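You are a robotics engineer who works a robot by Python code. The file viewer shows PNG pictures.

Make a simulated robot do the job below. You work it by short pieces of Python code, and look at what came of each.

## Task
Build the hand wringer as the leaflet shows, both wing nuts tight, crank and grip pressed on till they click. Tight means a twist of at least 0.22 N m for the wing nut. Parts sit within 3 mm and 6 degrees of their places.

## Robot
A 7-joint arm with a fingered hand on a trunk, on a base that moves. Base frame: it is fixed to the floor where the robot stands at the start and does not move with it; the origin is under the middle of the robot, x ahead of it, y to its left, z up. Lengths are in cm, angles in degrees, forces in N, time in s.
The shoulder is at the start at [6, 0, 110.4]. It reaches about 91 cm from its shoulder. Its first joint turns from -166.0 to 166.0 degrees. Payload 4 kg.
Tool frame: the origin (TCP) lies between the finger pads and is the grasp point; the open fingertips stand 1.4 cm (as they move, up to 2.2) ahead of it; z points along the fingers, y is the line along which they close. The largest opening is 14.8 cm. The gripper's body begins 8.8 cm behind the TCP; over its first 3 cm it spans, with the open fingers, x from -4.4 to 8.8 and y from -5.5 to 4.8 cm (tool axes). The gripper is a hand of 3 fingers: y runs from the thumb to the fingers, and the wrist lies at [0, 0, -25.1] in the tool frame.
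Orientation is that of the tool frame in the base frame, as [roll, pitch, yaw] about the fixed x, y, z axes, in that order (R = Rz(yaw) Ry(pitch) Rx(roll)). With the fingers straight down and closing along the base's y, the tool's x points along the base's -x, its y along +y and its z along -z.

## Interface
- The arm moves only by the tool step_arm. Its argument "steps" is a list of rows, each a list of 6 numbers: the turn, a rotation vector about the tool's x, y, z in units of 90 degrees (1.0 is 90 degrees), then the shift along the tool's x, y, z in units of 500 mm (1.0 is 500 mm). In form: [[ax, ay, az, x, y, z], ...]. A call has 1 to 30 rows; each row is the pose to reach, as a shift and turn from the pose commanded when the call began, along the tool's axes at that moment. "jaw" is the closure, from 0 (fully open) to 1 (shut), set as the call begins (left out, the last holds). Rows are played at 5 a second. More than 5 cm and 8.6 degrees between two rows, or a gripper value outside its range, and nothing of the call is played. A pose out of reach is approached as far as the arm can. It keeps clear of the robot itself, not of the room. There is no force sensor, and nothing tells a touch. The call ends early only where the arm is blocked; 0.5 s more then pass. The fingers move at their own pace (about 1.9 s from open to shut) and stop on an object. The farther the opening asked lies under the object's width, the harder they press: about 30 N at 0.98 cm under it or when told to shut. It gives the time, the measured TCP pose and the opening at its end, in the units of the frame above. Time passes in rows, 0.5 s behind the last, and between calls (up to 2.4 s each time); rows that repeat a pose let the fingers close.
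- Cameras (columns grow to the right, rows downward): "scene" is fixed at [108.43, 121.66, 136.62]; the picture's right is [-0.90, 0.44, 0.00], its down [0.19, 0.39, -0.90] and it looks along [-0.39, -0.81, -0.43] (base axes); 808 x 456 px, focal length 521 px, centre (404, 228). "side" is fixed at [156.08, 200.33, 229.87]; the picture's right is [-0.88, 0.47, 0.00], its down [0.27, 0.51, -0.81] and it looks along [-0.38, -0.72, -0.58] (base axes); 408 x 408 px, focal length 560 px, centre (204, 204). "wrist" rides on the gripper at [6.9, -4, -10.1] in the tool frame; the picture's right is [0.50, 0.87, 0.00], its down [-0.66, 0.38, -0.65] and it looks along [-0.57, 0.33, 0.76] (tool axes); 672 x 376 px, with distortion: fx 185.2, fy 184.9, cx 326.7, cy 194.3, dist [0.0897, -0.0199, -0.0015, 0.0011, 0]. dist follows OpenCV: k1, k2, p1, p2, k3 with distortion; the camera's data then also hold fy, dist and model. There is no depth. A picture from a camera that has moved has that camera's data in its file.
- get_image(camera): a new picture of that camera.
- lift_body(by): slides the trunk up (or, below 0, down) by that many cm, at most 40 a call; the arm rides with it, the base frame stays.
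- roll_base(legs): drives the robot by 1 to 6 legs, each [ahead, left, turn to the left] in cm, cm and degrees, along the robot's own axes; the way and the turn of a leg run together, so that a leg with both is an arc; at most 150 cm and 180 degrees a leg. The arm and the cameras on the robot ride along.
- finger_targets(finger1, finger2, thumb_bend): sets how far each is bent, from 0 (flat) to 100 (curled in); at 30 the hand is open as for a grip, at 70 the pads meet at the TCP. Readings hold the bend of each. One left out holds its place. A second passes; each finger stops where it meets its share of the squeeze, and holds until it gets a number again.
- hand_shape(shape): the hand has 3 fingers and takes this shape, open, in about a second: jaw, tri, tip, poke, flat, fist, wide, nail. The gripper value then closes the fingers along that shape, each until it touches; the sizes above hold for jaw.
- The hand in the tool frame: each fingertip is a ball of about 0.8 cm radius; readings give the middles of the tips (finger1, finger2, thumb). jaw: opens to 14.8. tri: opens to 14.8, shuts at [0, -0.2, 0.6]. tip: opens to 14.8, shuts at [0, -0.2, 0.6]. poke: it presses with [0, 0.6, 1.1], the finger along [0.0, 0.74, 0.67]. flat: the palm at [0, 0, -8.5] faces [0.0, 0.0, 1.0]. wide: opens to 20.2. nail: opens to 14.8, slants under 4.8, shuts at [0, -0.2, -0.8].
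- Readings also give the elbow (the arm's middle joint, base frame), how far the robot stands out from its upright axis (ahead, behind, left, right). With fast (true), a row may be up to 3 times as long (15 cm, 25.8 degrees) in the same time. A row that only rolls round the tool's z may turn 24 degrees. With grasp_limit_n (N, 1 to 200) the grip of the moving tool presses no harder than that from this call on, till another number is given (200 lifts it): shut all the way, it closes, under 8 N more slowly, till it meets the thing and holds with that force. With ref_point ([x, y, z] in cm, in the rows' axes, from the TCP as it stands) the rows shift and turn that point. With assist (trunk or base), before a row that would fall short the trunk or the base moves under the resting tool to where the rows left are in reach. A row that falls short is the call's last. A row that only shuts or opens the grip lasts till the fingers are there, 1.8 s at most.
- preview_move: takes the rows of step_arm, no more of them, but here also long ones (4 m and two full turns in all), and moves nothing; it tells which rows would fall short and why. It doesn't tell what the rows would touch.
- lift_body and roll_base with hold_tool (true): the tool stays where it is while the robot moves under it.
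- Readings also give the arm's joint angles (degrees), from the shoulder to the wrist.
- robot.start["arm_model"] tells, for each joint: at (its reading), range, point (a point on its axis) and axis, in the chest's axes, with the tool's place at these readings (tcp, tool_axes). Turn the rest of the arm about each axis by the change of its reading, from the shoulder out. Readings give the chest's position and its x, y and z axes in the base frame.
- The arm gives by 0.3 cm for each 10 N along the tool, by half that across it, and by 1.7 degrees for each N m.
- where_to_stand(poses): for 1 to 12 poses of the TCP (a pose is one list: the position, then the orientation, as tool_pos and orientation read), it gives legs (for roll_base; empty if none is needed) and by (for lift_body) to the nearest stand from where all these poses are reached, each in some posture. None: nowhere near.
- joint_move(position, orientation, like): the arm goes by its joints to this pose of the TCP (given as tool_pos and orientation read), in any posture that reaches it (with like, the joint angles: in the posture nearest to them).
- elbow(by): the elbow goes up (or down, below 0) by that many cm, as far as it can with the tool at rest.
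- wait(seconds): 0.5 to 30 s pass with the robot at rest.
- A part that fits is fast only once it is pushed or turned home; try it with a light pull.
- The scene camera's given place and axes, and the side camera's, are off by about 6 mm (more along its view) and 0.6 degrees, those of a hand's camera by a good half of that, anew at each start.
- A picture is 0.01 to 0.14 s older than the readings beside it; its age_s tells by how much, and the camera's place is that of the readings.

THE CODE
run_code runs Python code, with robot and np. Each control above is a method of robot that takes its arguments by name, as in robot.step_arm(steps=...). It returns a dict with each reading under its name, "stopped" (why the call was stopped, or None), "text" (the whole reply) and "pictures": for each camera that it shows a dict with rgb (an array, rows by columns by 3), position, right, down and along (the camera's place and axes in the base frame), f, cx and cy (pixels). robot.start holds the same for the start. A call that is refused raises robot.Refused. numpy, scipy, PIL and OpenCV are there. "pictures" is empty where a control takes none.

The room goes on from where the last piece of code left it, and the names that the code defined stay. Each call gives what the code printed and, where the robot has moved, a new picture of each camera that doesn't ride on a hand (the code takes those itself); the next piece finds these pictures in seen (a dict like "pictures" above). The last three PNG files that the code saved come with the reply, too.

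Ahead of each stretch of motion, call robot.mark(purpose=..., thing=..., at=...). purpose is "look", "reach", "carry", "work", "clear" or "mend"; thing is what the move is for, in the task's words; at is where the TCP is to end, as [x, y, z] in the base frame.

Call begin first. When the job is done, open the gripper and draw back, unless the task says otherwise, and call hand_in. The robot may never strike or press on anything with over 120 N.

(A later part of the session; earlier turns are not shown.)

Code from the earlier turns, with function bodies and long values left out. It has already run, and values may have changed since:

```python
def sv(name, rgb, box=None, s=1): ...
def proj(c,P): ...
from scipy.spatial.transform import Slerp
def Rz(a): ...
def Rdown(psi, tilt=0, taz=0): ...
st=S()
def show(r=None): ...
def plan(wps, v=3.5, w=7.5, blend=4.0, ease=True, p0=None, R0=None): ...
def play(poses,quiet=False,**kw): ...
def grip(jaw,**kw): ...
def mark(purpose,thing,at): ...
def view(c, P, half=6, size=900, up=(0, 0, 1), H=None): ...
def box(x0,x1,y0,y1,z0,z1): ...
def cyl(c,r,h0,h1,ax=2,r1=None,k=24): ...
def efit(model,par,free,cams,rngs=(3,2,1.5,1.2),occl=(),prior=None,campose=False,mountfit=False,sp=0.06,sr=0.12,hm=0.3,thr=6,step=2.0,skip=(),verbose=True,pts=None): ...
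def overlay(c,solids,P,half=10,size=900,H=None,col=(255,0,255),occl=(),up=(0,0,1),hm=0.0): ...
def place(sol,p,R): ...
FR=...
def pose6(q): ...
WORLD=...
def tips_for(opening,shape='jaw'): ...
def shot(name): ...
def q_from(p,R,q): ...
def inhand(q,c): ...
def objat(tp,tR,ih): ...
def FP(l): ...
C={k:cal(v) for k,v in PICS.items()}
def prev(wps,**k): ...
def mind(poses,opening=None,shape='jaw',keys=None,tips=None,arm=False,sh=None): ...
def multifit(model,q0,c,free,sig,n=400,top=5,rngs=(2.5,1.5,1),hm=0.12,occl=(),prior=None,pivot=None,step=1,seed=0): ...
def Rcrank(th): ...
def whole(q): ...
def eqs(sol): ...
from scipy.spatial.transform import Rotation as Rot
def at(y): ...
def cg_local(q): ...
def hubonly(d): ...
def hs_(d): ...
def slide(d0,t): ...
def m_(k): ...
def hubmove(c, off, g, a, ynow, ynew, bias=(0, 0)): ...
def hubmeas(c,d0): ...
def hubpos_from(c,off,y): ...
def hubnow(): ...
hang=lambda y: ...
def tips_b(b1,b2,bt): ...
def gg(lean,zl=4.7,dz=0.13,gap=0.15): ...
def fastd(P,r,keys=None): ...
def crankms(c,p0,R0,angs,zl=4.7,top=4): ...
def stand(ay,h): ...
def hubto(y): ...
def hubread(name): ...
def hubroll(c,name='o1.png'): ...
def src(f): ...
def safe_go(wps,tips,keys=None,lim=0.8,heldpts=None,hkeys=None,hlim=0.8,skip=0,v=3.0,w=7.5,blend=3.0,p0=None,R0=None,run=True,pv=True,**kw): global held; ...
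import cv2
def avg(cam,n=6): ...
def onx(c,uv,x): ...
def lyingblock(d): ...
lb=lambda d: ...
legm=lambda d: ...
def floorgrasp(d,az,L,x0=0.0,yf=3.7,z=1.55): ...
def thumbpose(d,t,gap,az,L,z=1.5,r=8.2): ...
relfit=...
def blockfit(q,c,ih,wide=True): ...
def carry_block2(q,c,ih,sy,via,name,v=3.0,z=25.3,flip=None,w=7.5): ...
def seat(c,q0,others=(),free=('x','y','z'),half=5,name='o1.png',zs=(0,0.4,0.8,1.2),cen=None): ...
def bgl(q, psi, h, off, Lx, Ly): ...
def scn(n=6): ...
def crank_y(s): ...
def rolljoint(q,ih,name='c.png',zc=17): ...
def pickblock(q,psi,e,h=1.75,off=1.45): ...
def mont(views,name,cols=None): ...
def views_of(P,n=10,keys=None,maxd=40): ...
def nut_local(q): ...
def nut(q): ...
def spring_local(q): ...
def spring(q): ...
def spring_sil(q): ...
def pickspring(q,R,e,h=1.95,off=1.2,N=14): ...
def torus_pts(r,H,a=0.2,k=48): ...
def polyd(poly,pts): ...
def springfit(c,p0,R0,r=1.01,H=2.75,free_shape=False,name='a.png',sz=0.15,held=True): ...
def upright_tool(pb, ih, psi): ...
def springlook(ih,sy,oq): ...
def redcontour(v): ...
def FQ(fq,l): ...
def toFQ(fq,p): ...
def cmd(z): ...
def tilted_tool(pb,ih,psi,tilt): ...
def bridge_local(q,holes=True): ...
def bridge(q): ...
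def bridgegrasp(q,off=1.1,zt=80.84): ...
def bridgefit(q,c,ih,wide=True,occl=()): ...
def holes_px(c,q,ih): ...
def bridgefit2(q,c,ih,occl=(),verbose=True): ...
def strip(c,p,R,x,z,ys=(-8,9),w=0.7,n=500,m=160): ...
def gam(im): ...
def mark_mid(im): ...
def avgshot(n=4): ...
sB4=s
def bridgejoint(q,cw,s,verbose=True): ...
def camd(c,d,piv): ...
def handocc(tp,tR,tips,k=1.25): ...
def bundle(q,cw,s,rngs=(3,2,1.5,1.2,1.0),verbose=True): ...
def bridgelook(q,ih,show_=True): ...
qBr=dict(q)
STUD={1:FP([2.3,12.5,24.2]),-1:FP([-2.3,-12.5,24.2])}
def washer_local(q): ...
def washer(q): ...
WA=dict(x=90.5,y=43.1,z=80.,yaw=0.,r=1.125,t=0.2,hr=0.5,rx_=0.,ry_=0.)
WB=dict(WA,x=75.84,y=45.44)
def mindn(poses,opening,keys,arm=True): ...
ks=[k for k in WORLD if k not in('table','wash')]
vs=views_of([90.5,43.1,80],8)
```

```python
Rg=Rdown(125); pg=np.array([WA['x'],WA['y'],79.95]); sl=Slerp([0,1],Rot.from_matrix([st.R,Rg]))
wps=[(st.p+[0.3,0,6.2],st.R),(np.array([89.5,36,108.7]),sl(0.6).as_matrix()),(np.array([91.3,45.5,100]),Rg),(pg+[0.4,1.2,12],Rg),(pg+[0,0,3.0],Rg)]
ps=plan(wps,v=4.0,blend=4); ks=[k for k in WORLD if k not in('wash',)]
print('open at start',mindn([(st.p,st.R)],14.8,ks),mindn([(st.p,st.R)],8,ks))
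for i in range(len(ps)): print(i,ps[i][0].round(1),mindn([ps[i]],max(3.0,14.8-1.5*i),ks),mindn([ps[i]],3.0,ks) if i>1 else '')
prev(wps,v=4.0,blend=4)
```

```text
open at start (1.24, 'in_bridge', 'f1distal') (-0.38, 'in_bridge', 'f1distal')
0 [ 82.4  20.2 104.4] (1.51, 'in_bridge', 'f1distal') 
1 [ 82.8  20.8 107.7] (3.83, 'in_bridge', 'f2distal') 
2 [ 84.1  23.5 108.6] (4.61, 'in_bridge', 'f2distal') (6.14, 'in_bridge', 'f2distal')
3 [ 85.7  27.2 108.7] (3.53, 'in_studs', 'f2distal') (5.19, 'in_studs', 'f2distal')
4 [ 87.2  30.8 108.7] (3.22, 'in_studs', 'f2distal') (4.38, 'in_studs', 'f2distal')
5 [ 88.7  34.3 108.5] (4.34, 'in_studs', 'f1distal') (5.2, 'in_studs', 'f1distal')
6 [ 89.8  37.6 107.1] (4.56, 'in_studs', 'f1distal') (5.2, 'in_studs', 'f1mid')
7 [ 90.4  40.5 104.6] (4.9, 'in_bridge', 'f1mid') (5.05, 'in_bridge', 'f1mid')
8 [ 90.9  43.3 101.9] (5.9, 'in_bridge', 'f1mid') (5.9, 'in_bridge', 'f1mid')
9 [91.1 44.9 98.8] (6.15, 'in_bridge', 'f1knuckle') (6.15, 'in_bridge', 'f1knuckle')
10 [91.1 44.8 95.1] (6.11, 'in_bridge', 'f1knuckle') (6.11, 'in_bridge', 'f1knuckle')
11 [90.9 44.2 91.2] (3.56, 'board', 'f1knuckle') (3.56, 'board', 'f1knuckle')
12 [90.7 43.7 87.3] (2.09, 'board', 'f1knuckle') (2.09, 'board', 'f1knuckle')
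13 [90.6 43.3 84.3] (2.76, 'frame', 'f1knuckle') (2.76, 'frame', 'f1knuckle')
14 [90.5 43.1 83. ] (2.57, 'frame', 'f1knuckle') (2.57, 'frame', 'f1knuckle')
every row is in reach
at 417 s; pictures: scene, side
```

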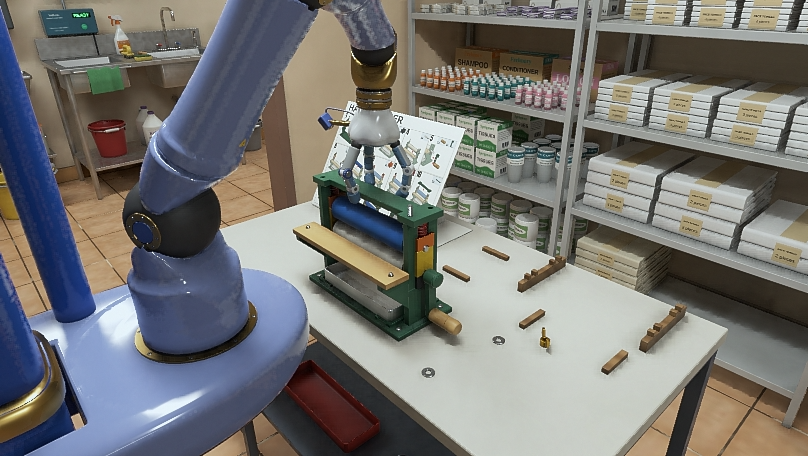

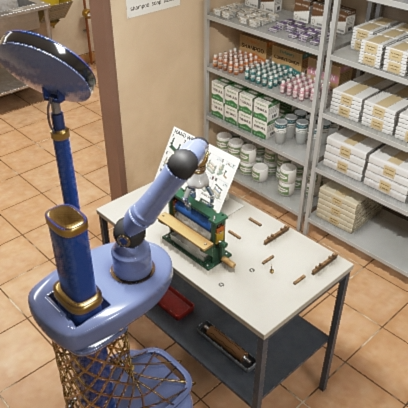

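```python
st.last=robot.hand_shape(shape='nail'); show()
mark('reach','washer',pg)
play(ps,jaw=0.79); print(st.last['fingertips'])
def washfit(q,c,free=('x','y'),name='a.png',sig=0.25):
    q=multifit(washer,q,c,list(free),[sig]*len(free),n=150,top=3,hm=0.05,step=0.7)
    sv(name,overlay(c,washer(q),pose6(q)[0],3.5,700,hm=0.05)['rgb']); return q
c=shot('wrist'); WA=washfit(WA,c); print(c['tool'][0]-st.p)
qq=efit(washer,WA,['x','y','r','hr'],[c],rngs=(1.5,1.0),step=0.7,thr=5,hm=0.05)
sv('b.png',c['rgb'][::-1,::-1],s=2)
```

```text
t=417.5 T-pos [ 82.41  20.27 102.72] err [0.07 0.09 0.29] rot err [ 0.  -0.1  0.2] open 14.3 bend [30.0, 31.0, 32.0] J [59.0, 32.7, 85.2, 116.8, -33.9, 65.5, 39.8] stopped: None
t=421.0 T-pos [90.44 43.17 83.06] err [-0.06  0.07  0.11] rot err [-0.3 -0.1 -0.1] open 3.18 bend [66.0, 66.0, 55.0] J [92.4, 68.7, 74.5, 133.4, -83.8, 64.3, 1.6] stopped: None
[[2.1, 1.18, -0.72], [-2.0, 1.21, -0.69], [-0.05, -2.41, -0.81]]
scores [0.37, 0.37, 0.37] x=90.41 y=43.31
[-0.046 -0.019  0.153]
x=90.398(0.01) y=43.322(0.02) r=1.114(0.01) hr=0.426(0.03)
   wrist 155 med|e|=0.29
at 421 s; pictures: scene, side, a.png, b.png
```

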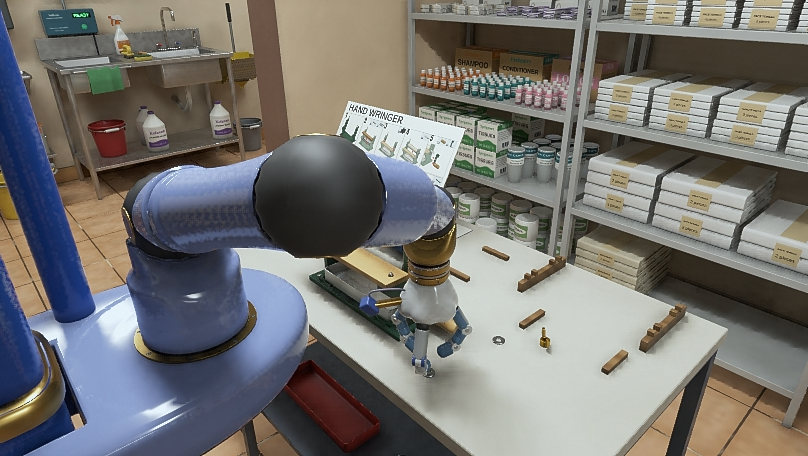

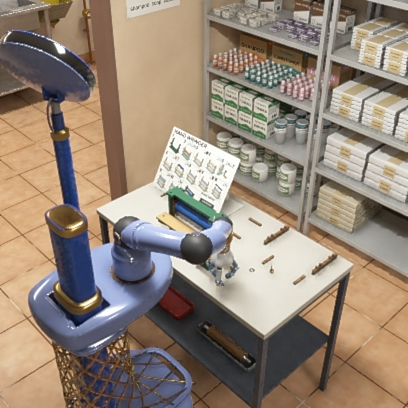

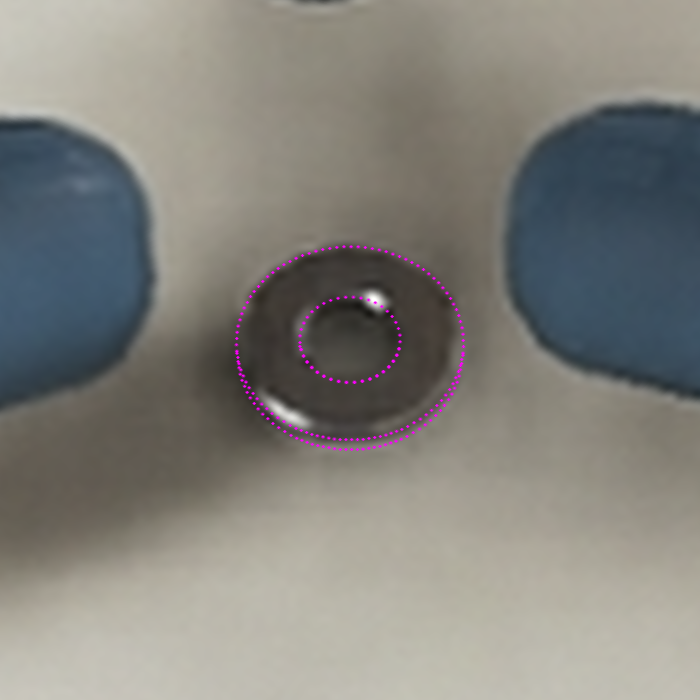

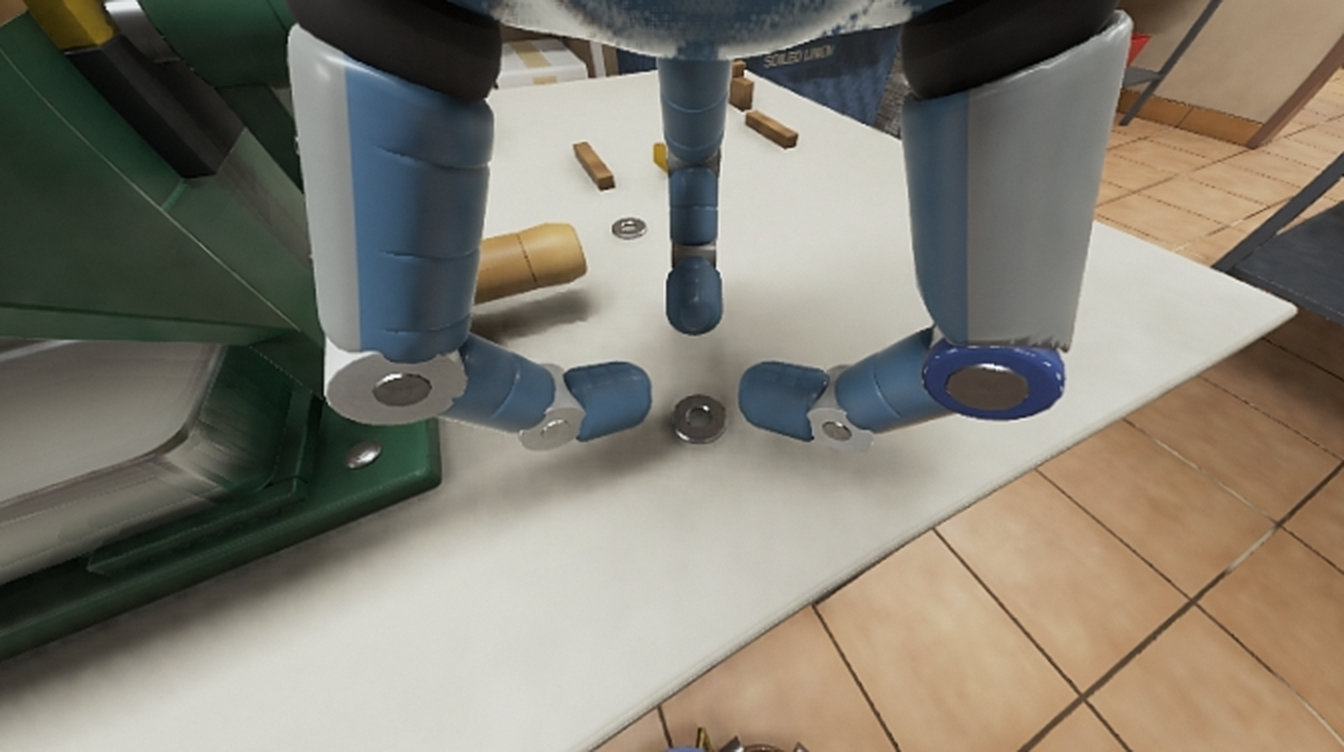

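```python
WA.update(x=qq['x'],y=qq['y'],r=1.115,hr=0.45)
def pickwasher(W,e):
    b=np.array([W['x'],W['y'],0])-np.r_[e[:2],0]
    play([(b+[0,0,z],st.R) for z in (81.9,80.9,80.25,79.82)]); print(st.last['fingertips'])
    grip(1.0,grasp_limit_n=5); print(st.last['fingertips'])
    c0=shot('wrist'); sv('b.png',view(c0,c0['tool'][0],3.5,600)['rgb'])
    return c0
c0=pickwasher(WA,np.array([-0.05,0.02,0]))
```

```text
t=422.1 T-pos [90.57 43.24 79.98] err [ 0.12 -0.06  0.16] rot err [-0.3 -0.1 -0.1] open 3.18 bend [66.0, 67.0, 55.0] J [90.7, 71.8, 69.5, 132.4, -89.3, 62.6, 3.2] stopped: None
[[2.1, 1.18, -0.72], [-2.0, 1.21, -0.69], [-0.05, -2.41, -0.81]]
t=422.8 T-pos [90.58 43.24 79.98] err [ 0.13 -0.07  0.16] rot err [-0.3  0.1  0.1] open 2.0 bend [70.0, 71.0, 59.0] J [90.6, 71.8, 69.5, 132.4, -89.3, 62.6, 3.3] stopped: None
[[1.53, 0.82, -0.82], [-1.48, 0.84, -0.78], [0.03, -1.66, -0.86]]
at 423 s; pictures: scene, side, b.png
```

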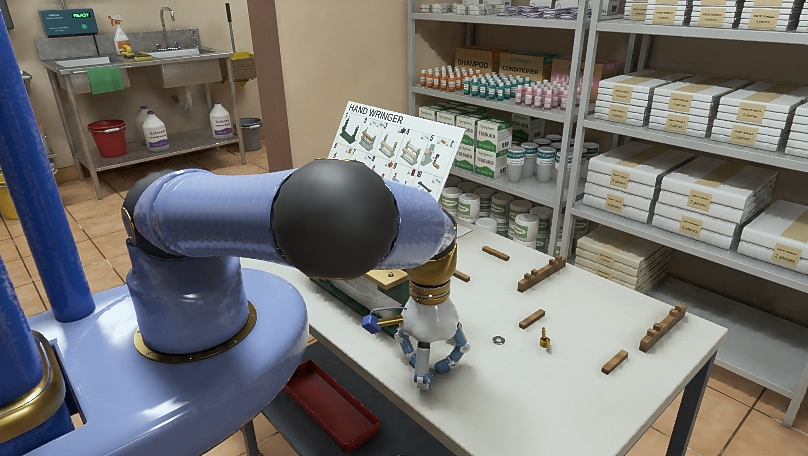

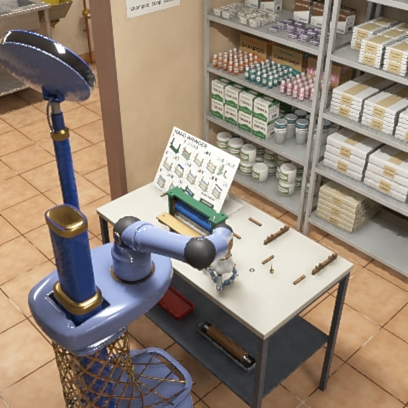

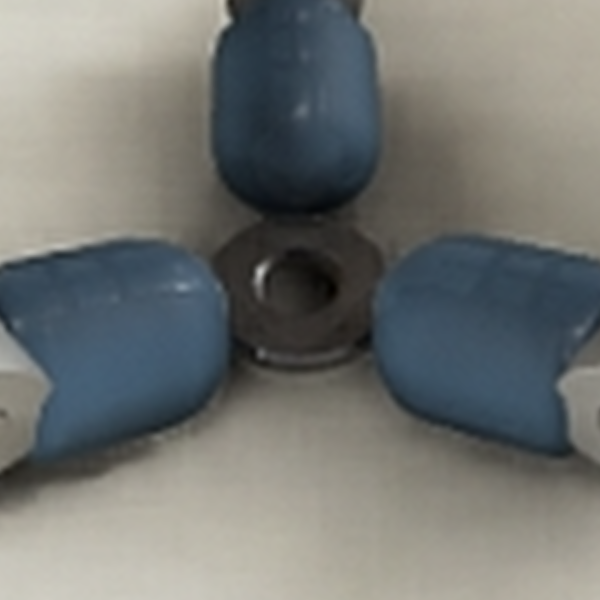

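```python
mark('carry','washer',[*STUD[1][:2],102.5])
play([(st.p+[0,0,dz],st.R) for dz in (0.5,1.3,2.1,2.9)]); print(st.last['fingertips'])
c=shot('wrist'); tp,tR=c['tool']
ihw=(np.array([0,0,0.0]),Rdown(0))
def washhand(c,ih,name='a.png',occl=()):
    S=[(dx,dy,0,0,0,0) for dx in(-0.1,0.1) for dy in(-0.1,0.1)]
    pb,Rb=relfit(washer_local(WA),c,ih,S,rngs=(3,2,1.2),hm=0.0,prior=dict(a=3,b=3,g=0.01,z=0.08),occl=occl)
    q=q_from(pb,Rb,WA); ih=inhand(q,c); print('in hand',ih[0].round(2),ih[1][:,2].round(3))
    sv(name,overlay(c,washer(q),pb,3,700,hm=0.0)['rgb']); return q,ih
q,ihw=washhand(c,ihw)
```

```text
t=424.1 T-pos [90.65 43.38 82.76] err [0.2  0.08 0.04] rot err [-0.3  0.1  0.1] open 1.56 bend [71.0, 71.0, 58.0] J [92.8, 69.0, 74.3, 133.2, -84.1, 64.4, 1.1] stopped: None
[[1.37, 0.78, -0.83], [-1.3, 0.8, -0.82], [-0.02, -1.72, -0.91]]
0.69 {'x': -0.04, 'y': -0.11, 'z': -0.01, 'a': -2.32, 'b': 2.03, 'g': 0.0}
0.69 {'x': -0.04, 'y': -0.11, 'z': -0.01, 'a': -2.16, 'b': 2.08, 'g': 0.0}
0.69 {'x': -0.04, 'y': -0.11, 'z': -0.01, 'a': -2.17, 'b': 2.09, 'g': 0.0}
x=-0.038(0.06) y=-0.132(0.03) z=-0.012(0.08) a=-3.797(1.73) b=1.994(1.38) g=-0.000(0.01)
   wrist 89 med|e|=0.16 
in hand [ 0.04 -0.13  0.01] [-0.035  0.066 -0.997]
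at 424 s; pictures: scene, side, a.png
```

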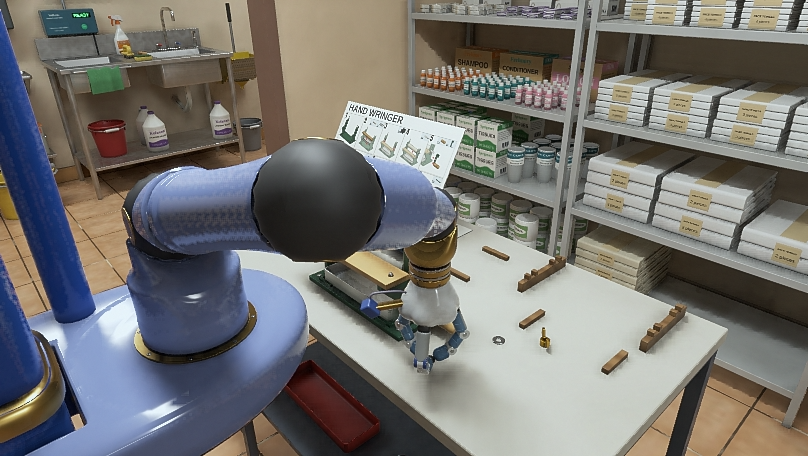

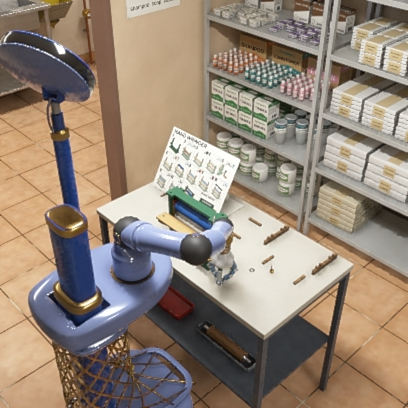

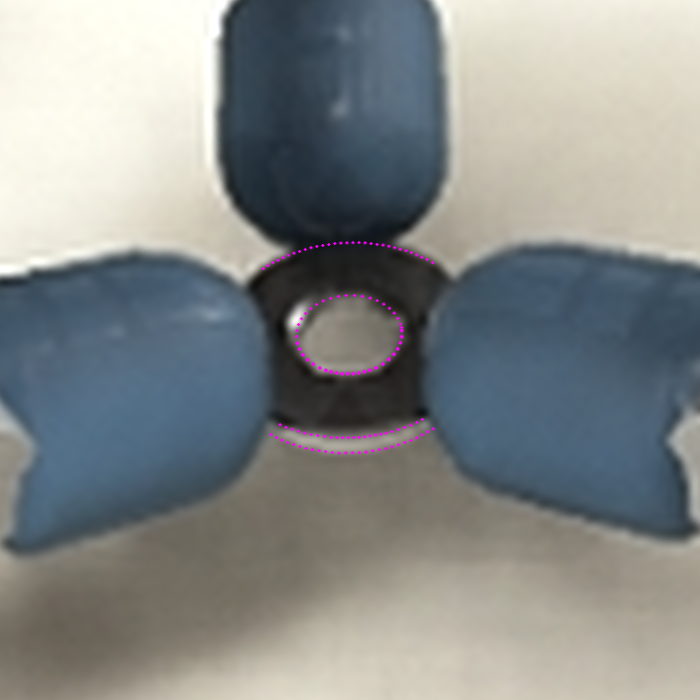

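```python
WORLD['wash']=WORLD['wash'][:1]
tips=np.array(st.last['fingertips'])
def safe_n(wps,tips,v=3.0,blend=3.0,lim=1.0,skip=0,keys=None,**kw):
    ps=plan(wps,v=v,blend=blend); m=mind(ps[skip:],tips=tips,shape='nail',keys=keys or [k for k in WORLD if k!='wash'],arm=True); print(len(ps),'rows',m)
    if m[0]>=lim and prev(wps,v=v,blend=blend): play(ps,**kw); return True
    print('NOT RUN'); return False
def stud_local(q): return [np.r_[cyl((0,0),0.4,-1.8,-0.14,k=24),cyl((0,0),0.28,-1.8,0,k=24)]]
def studm(q): return place(stud_local(q),*pose6(q))
def padstud(sy):
    s0=STUD[sy]; sol=[V-s0 for V in bridge(qBr)]
    keep=[0,1,5,6] if False else None
    return lambda d: place(sol+place(stud_local(d),np.zeros(3),np.eye(3)),np.array([d['x'],d['y'],d['z']]),Rz(d['yaw']))
def studlook(c,sy,occl=(),name='a.png',zc=0.3):
    d=dict(x=STUD[sy][0],y=STUD[sy][1],z=STUD[sy][2],yaw=0.)
    oc=list(occl)
    d=efit(padstud(sy),d,['x','y','z','yaw'],[c],rngs=(5,3,2,1.2),step=1,thr=5,hm=0.05,occl=oc,prior=dict(yaw=0.3,z=0.2))
    d2=efit(studm,d,['x','y'],[c],rngs=(2,1.2),step=0.5,thr=5,hm=0.05,occl=oc+eqs(place([V-STUD[sy] for V in WORLD['in_bridge']],np.array([d['x'],d['y'],d['z']]),np.eye(3))),prior=dict(x=0.08,y=0.08))
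    sv(name,overlay(c,padstud(sy)(d)[:-1]+studm(d2),STUD[sy]+[0,0,zc],4.5,900,hm=0.05,occl=oc)['rgb'])
    return np.array([d2['x'],d2['y'],d2['z']]),np.array([d['x'],d['y'],d['z']])
R=Rdown(125); tp=STUD[1]+[0,0,2.1]-R@ihw[0]-[0.05,0,0.2]
wps=[([91.0,44.6,90],R),([90.5,44,103],R),([87.5,37.5,108.8],R),(tp+[0.2,0.5,2.0],R),(tp,R)]
if safe_n(wps,tips,v=3.2):
    print(st.last['fingertips'])
    c=avgshot(3); q,ihw=washhand(c,ihw,name='b.png'); S,S0=studlook(c,1,occl=eqs(washer(q)[:1])); print('washer - stud',(pose6(q)[0]-S).round(2),(pose6(q)[0]-S0).round(2))
```

```text
13 rows (2.13, 'in_studs', 'f2distal')
every row is in reach
t=427.2 T-pos [ 84.55  32.57 106.28] err [0.15 0.08 0.14] rot err [-0.2 -0.  -0.1] open 1.55 bend [72.0, 71.0, 58.0] J [84.1, 46.0, 103.8, 117.9, -45.0, 79.9, 0.2] stopped: None
[[1.34, 0.82, -0.92], [-1.39, 0.67, -0.8], [0.02, -1.74, -0.8]]
0.49 {'x': 0.05, 'y': -0.07, 'z': -0.0, 'a': 1.34, 'b': 1.0, 'g': 0.0}
0.49 {'x': 0.06, 'y': -0.09, 'z': -0.01, 'a': 0.88, 'b': 1.19, 'g': -0.0}
0.48 {'x': 0.05, 'y': -0.06, 'z': -0.0, 'a': 1.48, 'b': 1.06, 'g': 0.0}
x=0.063(0.06) y=-0.080(0.05) z=-0.004(0.08) a=1.964(2.43) b=1.574(1.74) g=-0.000(0.01)
   wrist 75 med|e|=0.29 
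in hand [-0.02 -0.21  0.01] [-0.062  0.032 -0.998]
x=84.456(0.02) y=32.605(0.02) z=103.837(0.03) yaw=-0.068(0.04)
   wrist 773 med|e|=0.17 
x=84.456(0.02) y=32.587(0.01)
   wrist 115 med|e|=0.25 
washer - stud [ 0.2  -0.01  2.43] [ 0.2  -0.03  2.43]
at 427 s; pictures: scene, side, b.png, a.png
```

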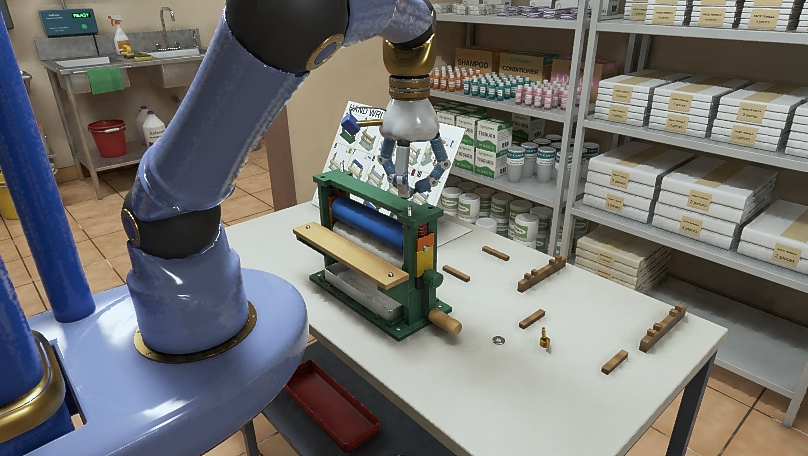

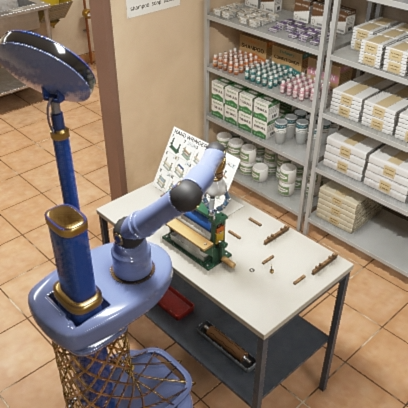

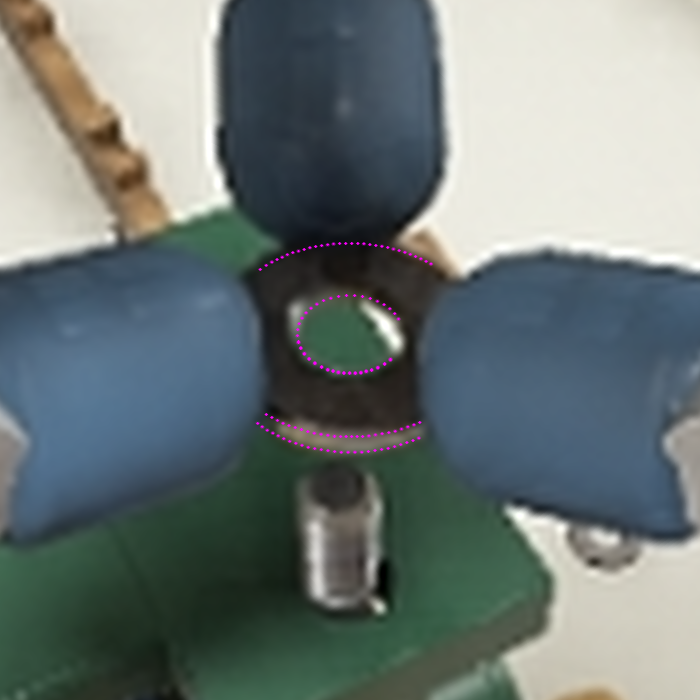

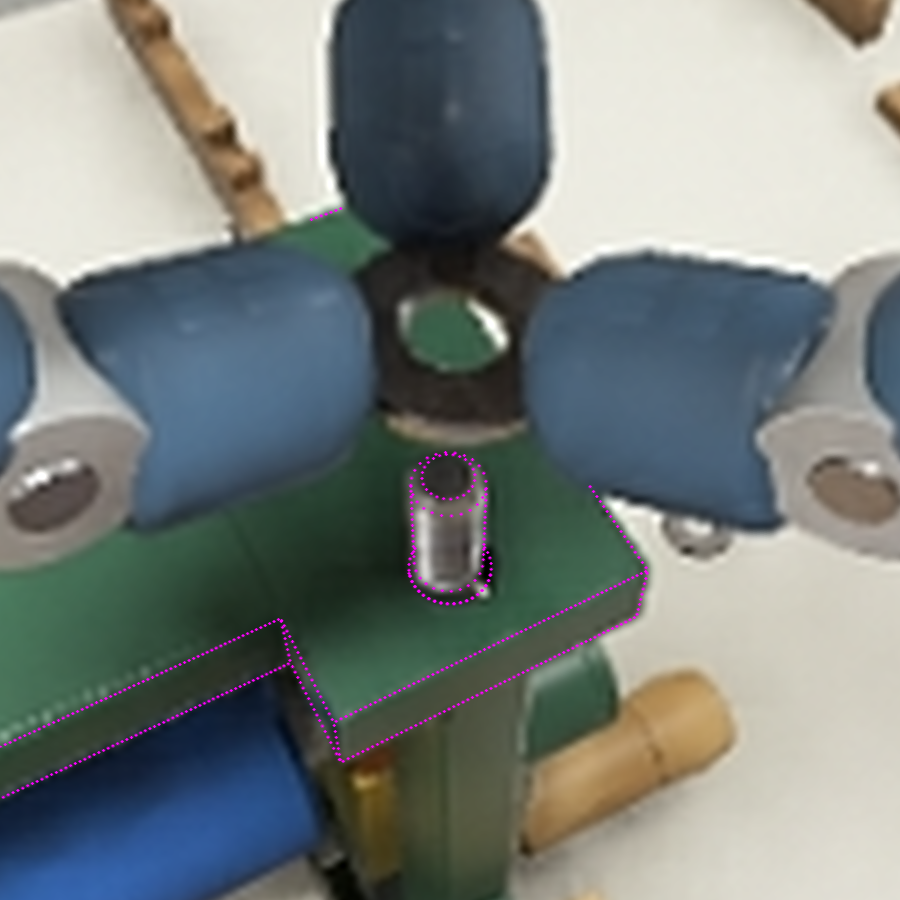

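```python
def whole2(d):
    p,R=pose6(d); p0,R0=pose6(FR)
    sol=WORLD['frame_ns']+WORLD['board']+bridge(qBr)+[V+STUD[k] for k in STUD for V in stud_local(None)] if False else FULL
    return place(place(sol,-R0.T@p0,R0.T),p,R)
isstud=lambda V: np.ptp(V[:,0])<1.0 and V[:,2].max()>103
print([ (i,V.min(0).round(1),V.max(0).round(1)) for i,V in enumerate(WORLD['frame']) if isstud(V)])
def bevbox(x0,x1,y0,y1,z0,z1): return box(x0,x1,y0,y1,z0,z1)
qBs=dict(qBr,a=3.37,m=1.97,b1=14.47,b0=10.53,t=1.15)
FULL=[V for V in WORLD['frame'] if not isstud(V)]+WORLD['board']+bridge(qBs)+[V+STUD[k] for k in STUD for V in stud_local(None)]
INNER=eqs(sum([WORLD[k] for k in ('in_blue','in_white','in_crank','in_yR','in_yL','in_oR','in_oL','in_kR','in_kL','tray')],[]))
def fullcheck(c,occl=(),name=None,P=None):
    d=efit(whole2,dict(FR,rx_=0.,ry_=0.),['x','y','z','yaw'],[c],rngs=(4,2.5,1.5,1.2),step=1.2,thr=5,hm=0.1,occl=INNER+list(occl),prior=dict(x=.2,y=.2,z=.2,yaw=.25))
    if name: sv(name,overlay(c,whole2(d),P,16,1000,hm=0.1,occl=INNER+list(occl))['rgb'])
    return d
fq=fullcheck(c,eqs(washer(q)[:1]),'a.png',FP([4,6,15])); Sf=FQ(fq,[2.3,12.5,24.2]); print(Sf.round(2))
d2=efit(studm,dict(x=Sf[0],y=Sf[1],z=Sf[2],yaw=0),['x','y'],[c],rngs=(2,1.2),step=0.5,thr=5,hm=0.05,occl=eqs(washer(q)[:1]))
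s=dict(sB4,rgb=scn(10)['rgb']); s.pop('_sm',None)
tp,tR=c['tool']
v=overlay(s,studm(dict(x=STUD[1][0],y=STUD[1][1],z=STUD[1][2],yaw=0))+washer(q)+bridge(qBr),STUD[1]+[0,0,1.5],4,800)
for t in np.array(st.last['fingertips']): cv2.circle(v['rgb'],tuple(proj(v,np.array([tp+tR@t])).ravel().astype(int)),80,(0,255,0),1)
sv('b.png',v['rgb'])
```

```text
[(6, array([ 79.9,   7.1, 101.1]), array([ 80.7,   7.9, 104. ])), (15, array([ 84.2,  32.1, 101.1]), array([ 85. ,  32.9, 104. ]))]
x=82.410(0.01) y=20.027(0.01) z=79.853(0.02) yaw=0.605(0.04)
   wrist 973 med|e|=0.18 
[ 84.58  32.55 104.05]
x=84.553(0.02) y=32.536(0.01)
   wrist 119 med|e|=0.33
at 427 s; pictures: a.png, b.png
```

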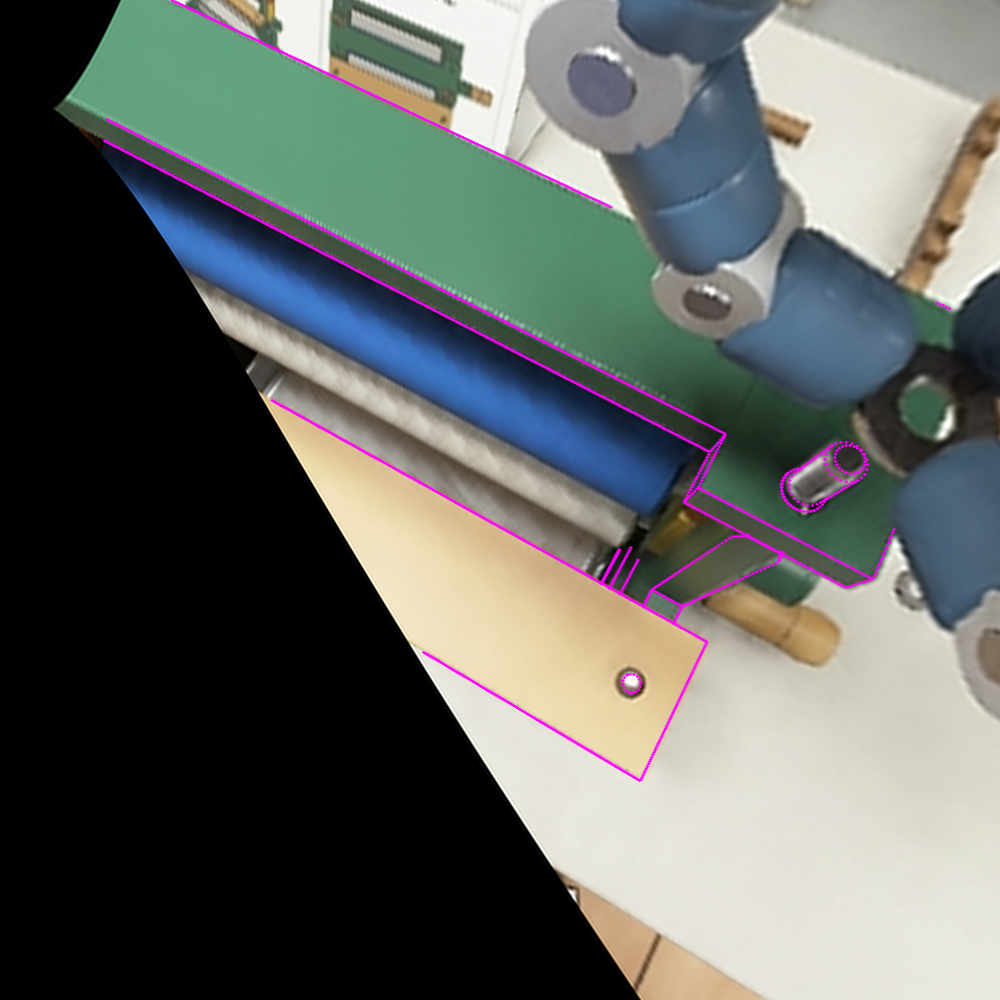

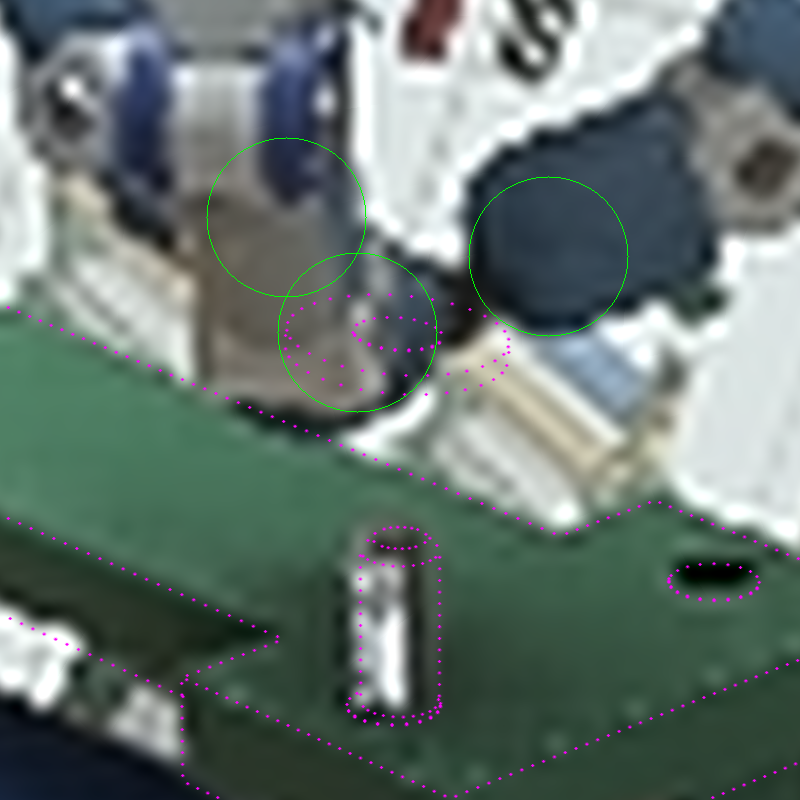

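```python
ihw=((ihw[0]+np.array([0.04,-0.13,0.01]))/2,Rdown(0))
S=np.array([84.56,32.54,104.05]); w=objat(*c['tool'],ihw)[0]; print((w-S).round(2))
b=st.p-np.r_[(w-S)[:2],0]; z0=st.p[2]-(w-S)[2]
play([(np.r_[b[:2],z0+z],st.R) for z in (1.4,0.7,0.3)])
def over(sy,ihw,name='a.png'):
    c=avgshot(3); w,Rw=objat(*c['tool'],ihw); qw=q_from(w,Rw,WA)
    fq=fullcheck(c,eqs(washer(qw)[:1])); Sf=FQ(fq,[2.3*sy,12.5*sy,24.2]); print('washer - stud',(w-Sf).round(2))
    sv(name,overlay(c,washer(qw)+studm(dict(x=Sf[0],y=Sf[1],z=Sf[2],yaw=0)),w,3,800,hm=0.0)['rgb']); return c,w-Sf
c,d=over(1,ihw)
```

```text
[ 0.08 -0.02  2.21]
t=428.1 T-pos [ 84.39  32.53 104.41] err [0.07 0.02 0.18] rot err [-0.4 -0.  -0. ] open 1.57 bend [72.0, 72.0, 59.0] J [83.1, 46.6, 101.1, 119.6, -46.7, 77.2, 0.9] stopped: None
x=82.460(0.01) y=20.100(0.01) z=79.916(0.01) yaw=0.641(0.04)
   wrist 950 med|e|=0.20 
washer - stud [-0.14 -0.01  0.28]
at 428 s; pictures: scene, side, a.png
```

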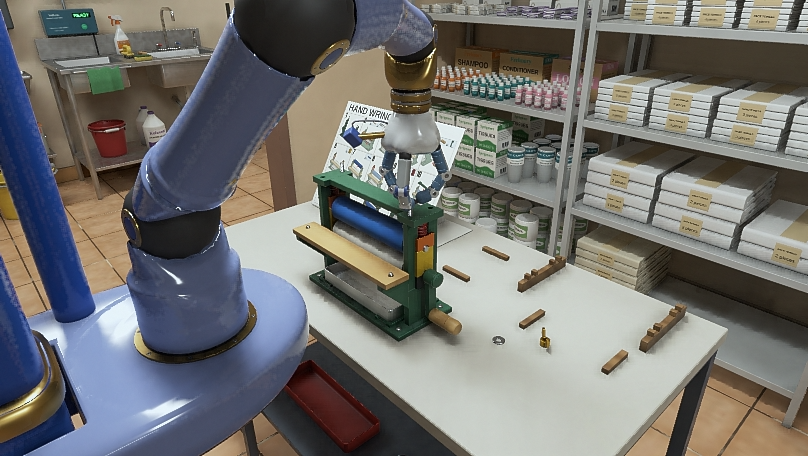

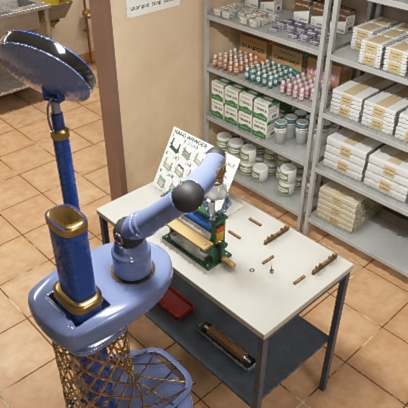

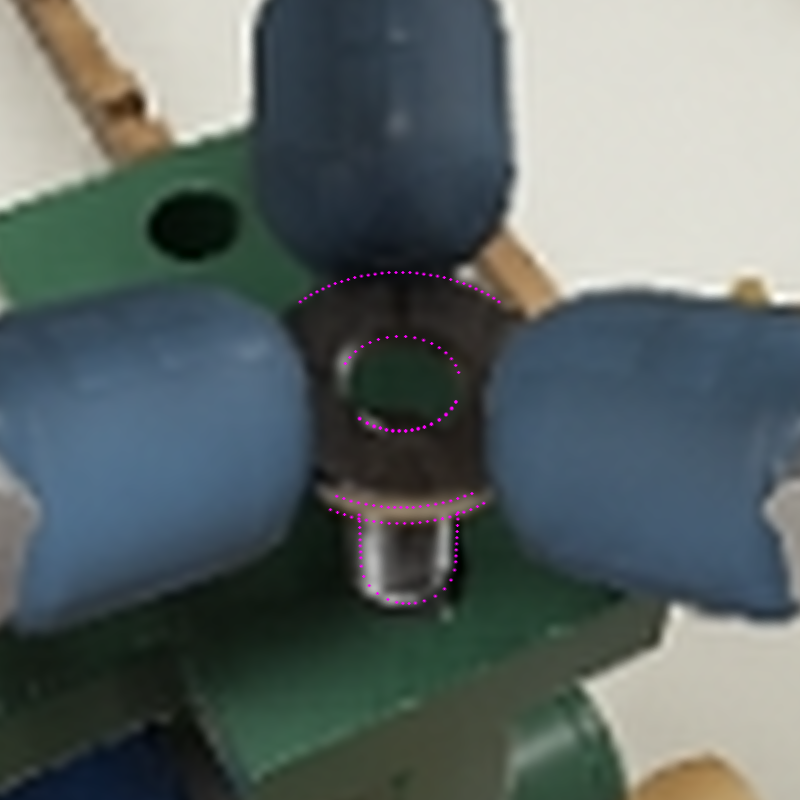

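```python
w=objat(*c['tool'],ihw)[0]; v0=view(c,w,1.6,500)
b=st.p-np.r_[d[:2],0]*0.8; z0=st.p[2]-d[2]
play([(np.r_[b[:2],z0+z],st.R) for z in (0.2,0.0,-0.25)]); print(st.last['fingertips'])
c,d=over(1,ihw); w=objat(*c['tool'],ihw)[0]
mont([gam(v0['rgb']),gam(view(c,w,1.6,500)['rgb'])],'b.png')
```

```text
t=429.1 T-pos [ 84.5   32.46 103.8 ] err [ 0.06 -0.06  0.1 ] rot err [-0.3  0.  -0. ] open 1.57 bend [71.0, 72.0, 59.0] J [83.1, 46.7, 100.5, 120.4, -47.1, 76.4, 1.2] stopped: None
[[1.39, 0.71, -0.81], [-1.33, 0.74, -0.75], [0.02, -1.74, -0.8]]
x=82.409(0.01) y=19.999(0.01) z=79.931(0.01) yaw=0.674(0.04)
   wrist 942 med|e|=0.18 
washer - stud [-0.02 -0.02 -0.29]
at 429 s; pictures: scene, side, a.png, b.png
```

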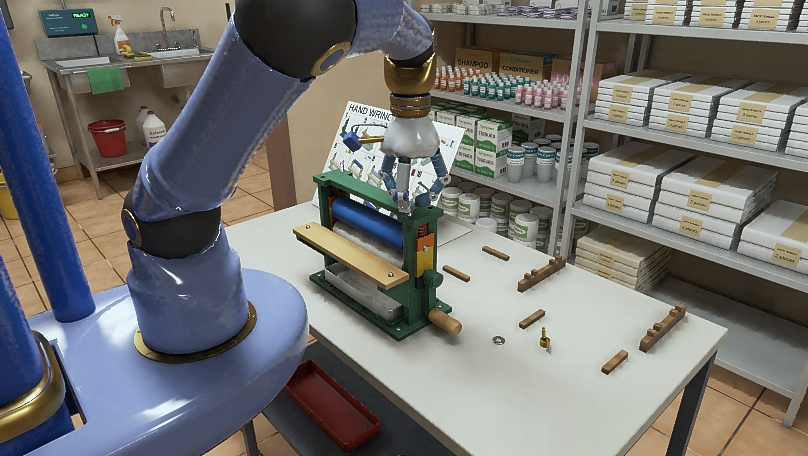

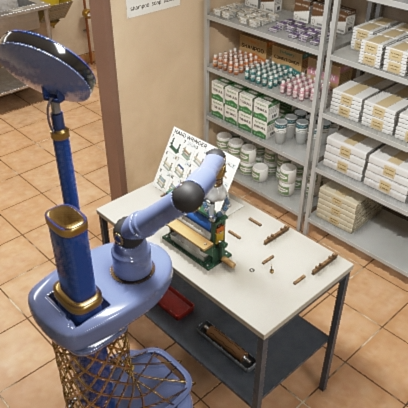

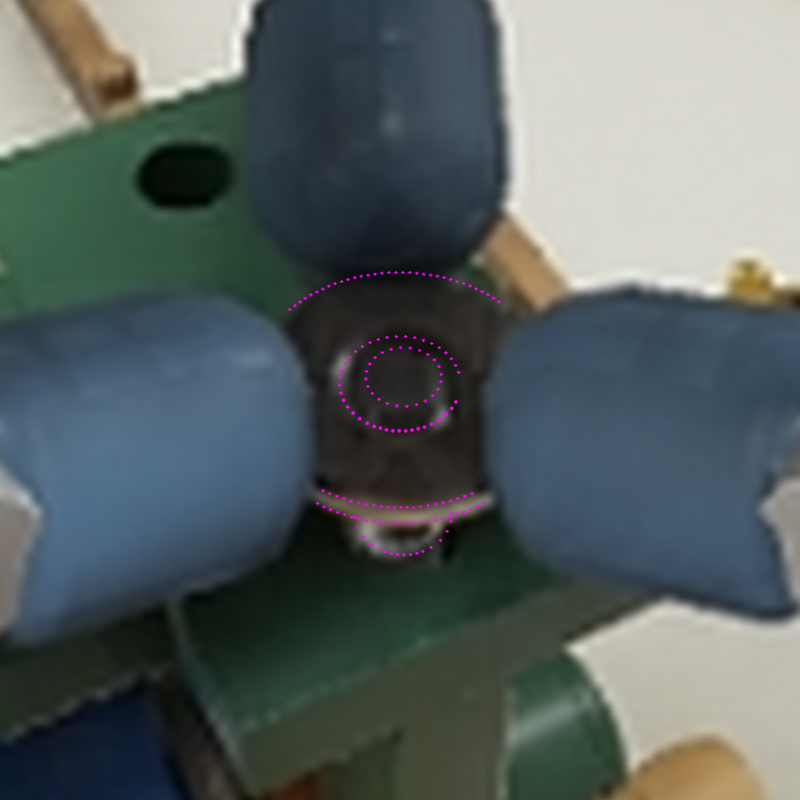

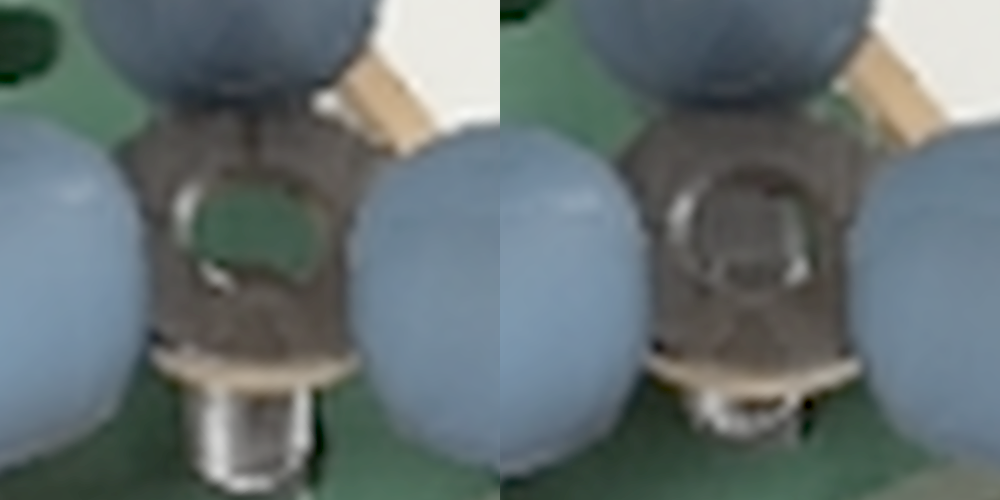

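```python
b=st.p.copy(); z0=st.p[2]-d[2]
play([(np.r_[b[:2],z0+z],st.R) for z in (-0.7,-1.25,-1.7)]); print(st.last['fingertips'])
mark('clear','washer',st.p+[0,0,5])
grip(0.79); print(st.last['fingertips'])
c=avgshot(3); fq=fullcheck(c); Sf=FQ(fq,[2.3,12.5,24.2]); qw=dict(WA,x=Sf[0],y=Sf[1],z=Sf[2]-1.85)
sv('a.png',overlay(c,washer(qw)+studm(dict(x=Sf[0],y=Sf[1],z=Sf[2],yaw=0)),Sf-[0,0,1.5],3,800,hm=0.0)['rgb'])
sv('b.png',gam(view(c,Sf-[0,0,1.5],3,800)['rgb']))
```

```text
t=430.1 T-pos [ 84.4   32.54 102.3 ] err [-0.03  0.02  0.01] rot err [-0.3  0.  -0. ] open 1.57 bend [71.0, 71.0, 59.0] J [82.3, 47.9, 98.9, 121.9, -49.1, 75.0, 2.4] stopped: None
[[1.29, 0.82, -0.82], [-1.33, 0.74, -0.75], [-0.01, -1.55, -0.81]]
t=431.5 T-pos [ 84.39  32.54 102.31] err [-0.04  0.02  0.02] rot err [-0.3  0.  -0.1] open 3.05 bend [67.0, 67.0, 55.0] J [82.3, 47.9, 98.9, 121.9, -49.1, 75.0, 2.4] stopped: None
[[2.03, 1.16, -0.85], [-2.02, 1.19, -0.82], [-0.03, -2.41, -0.9]]
x=82.438(0.01) y=20.021(0.01) z=79.876(0.01) yaw=0.584(0.03)
   wrist 954 med|e|=0.21
at 432 s; pictures: scene, side, a.png, b.png
```

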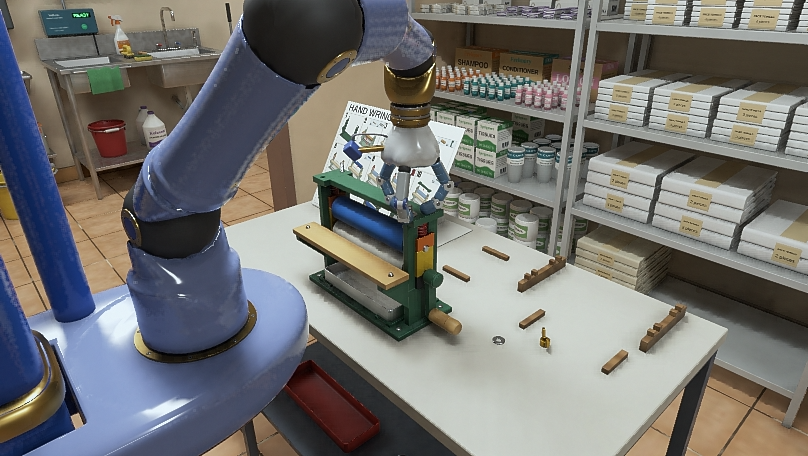

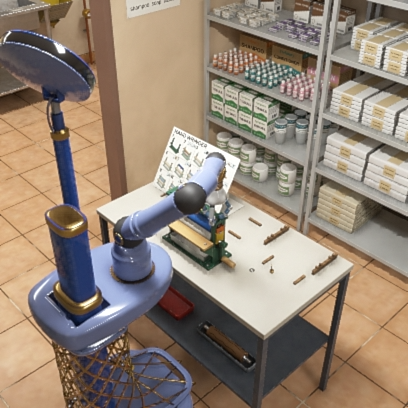

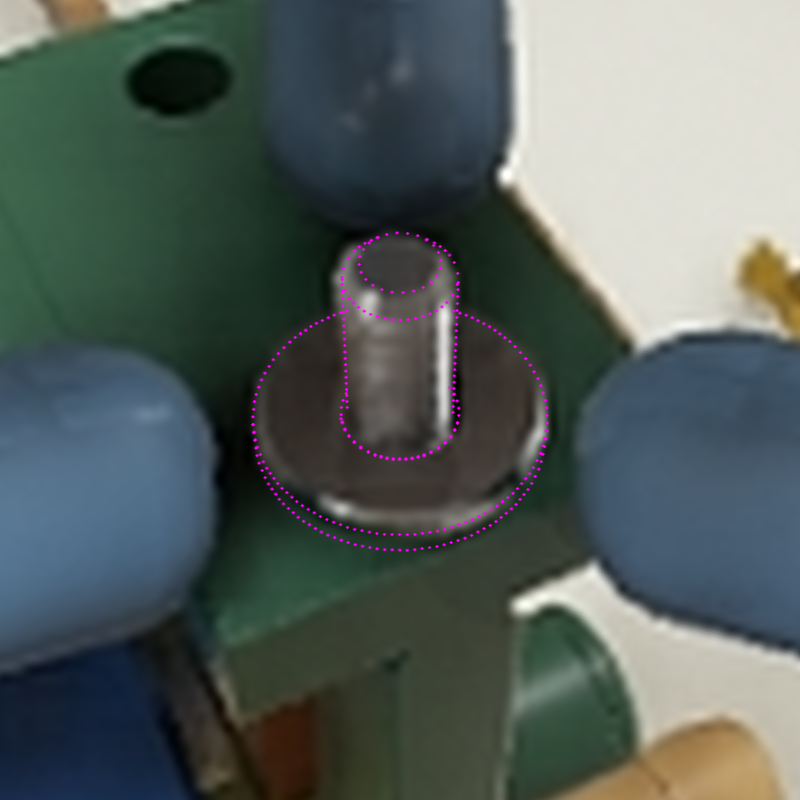

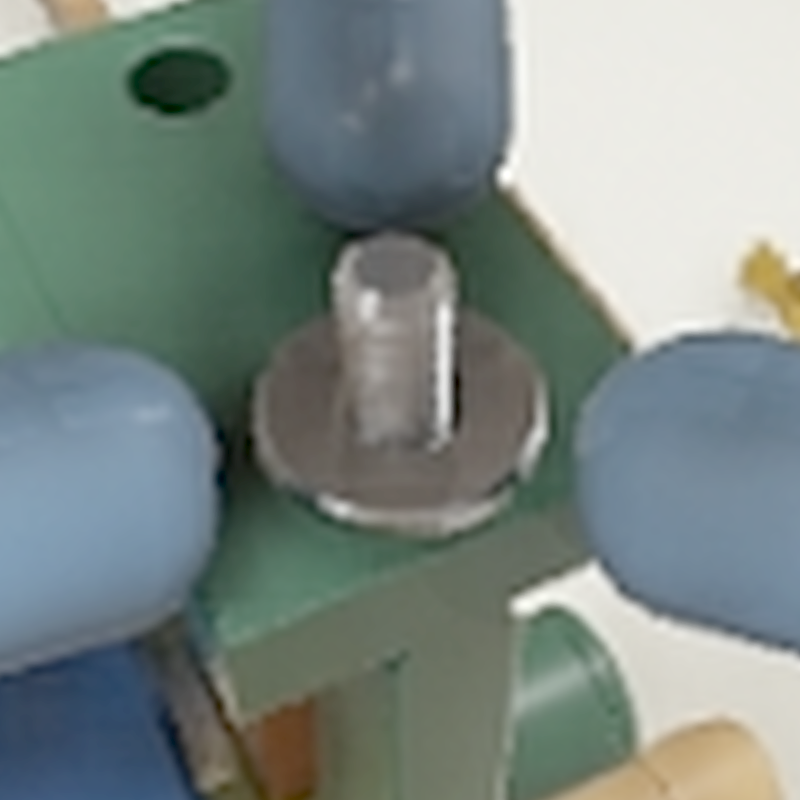

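```python
WORLD['in_wR']=[cyl(STUD[1][:2],1.12,102.35,102.58)]
tips=np.array(st.last['fingertips']); pg=np.array([WB['x'],WB['y'],79.95])
ks=[k for k in WORLD if k not in('table','wash')]
for psi in (105,110,115,120,125): print(psi,mindn([(pg+[0,0,dz],Rdown(psi)) for dz in (0,1,2,4,7,10,14,18)],3.1,ks))
Rg=Rdown(114)
wps=[(st.p+[0,0,4.5],st.R),(np.array([78,44,106]),Rg),(pg+[-0.3,1.0,14],Rg),(pg+[0,0,3.0],Rg)]
mark('reach','washer',pg)
if safe_n(wps,tips,v=4.0,blend=3.5,lim=0.9,skip=1):
    c=shot('wrist'); WB.update(r=1.115,hr=0.45); WB=washfit(WB,c); print(c['tool'][0]-st.p)
    sv('b.png',c['rgb'][::-1,::-1],s=2); cN1c=c
```

```text
105 (0.46, 'in_crank', 'camera')
110 (0.95, 'nut1', 'f2mid')
115 (0.99, 'nut1', 'f2mid')
120 (1.18, 'nut1', 'f2mid')
125 (0.92, 'sticks', 'f2mid')
12 rows (2.0, 'in_crank', 'camera')
every row is in reach
t=434.4 T-pos [75.9  45.29 83.  ] err [ 0.06 -0.15  0.05] rot err [-0.4 -0.1  0.2] open 3.09 bend [66.0, 67.0, 55.0] J [69.7, 68.8, 66.9, 103.1, -72.2, 63.9, 0.5] stopped: None
scores [0.58, 0.58, 0.57] x=75.84 y=45.45
[-0.001 -0.177  0.049]
at 434 s; pictures: scene, side, a.png, b.png
```

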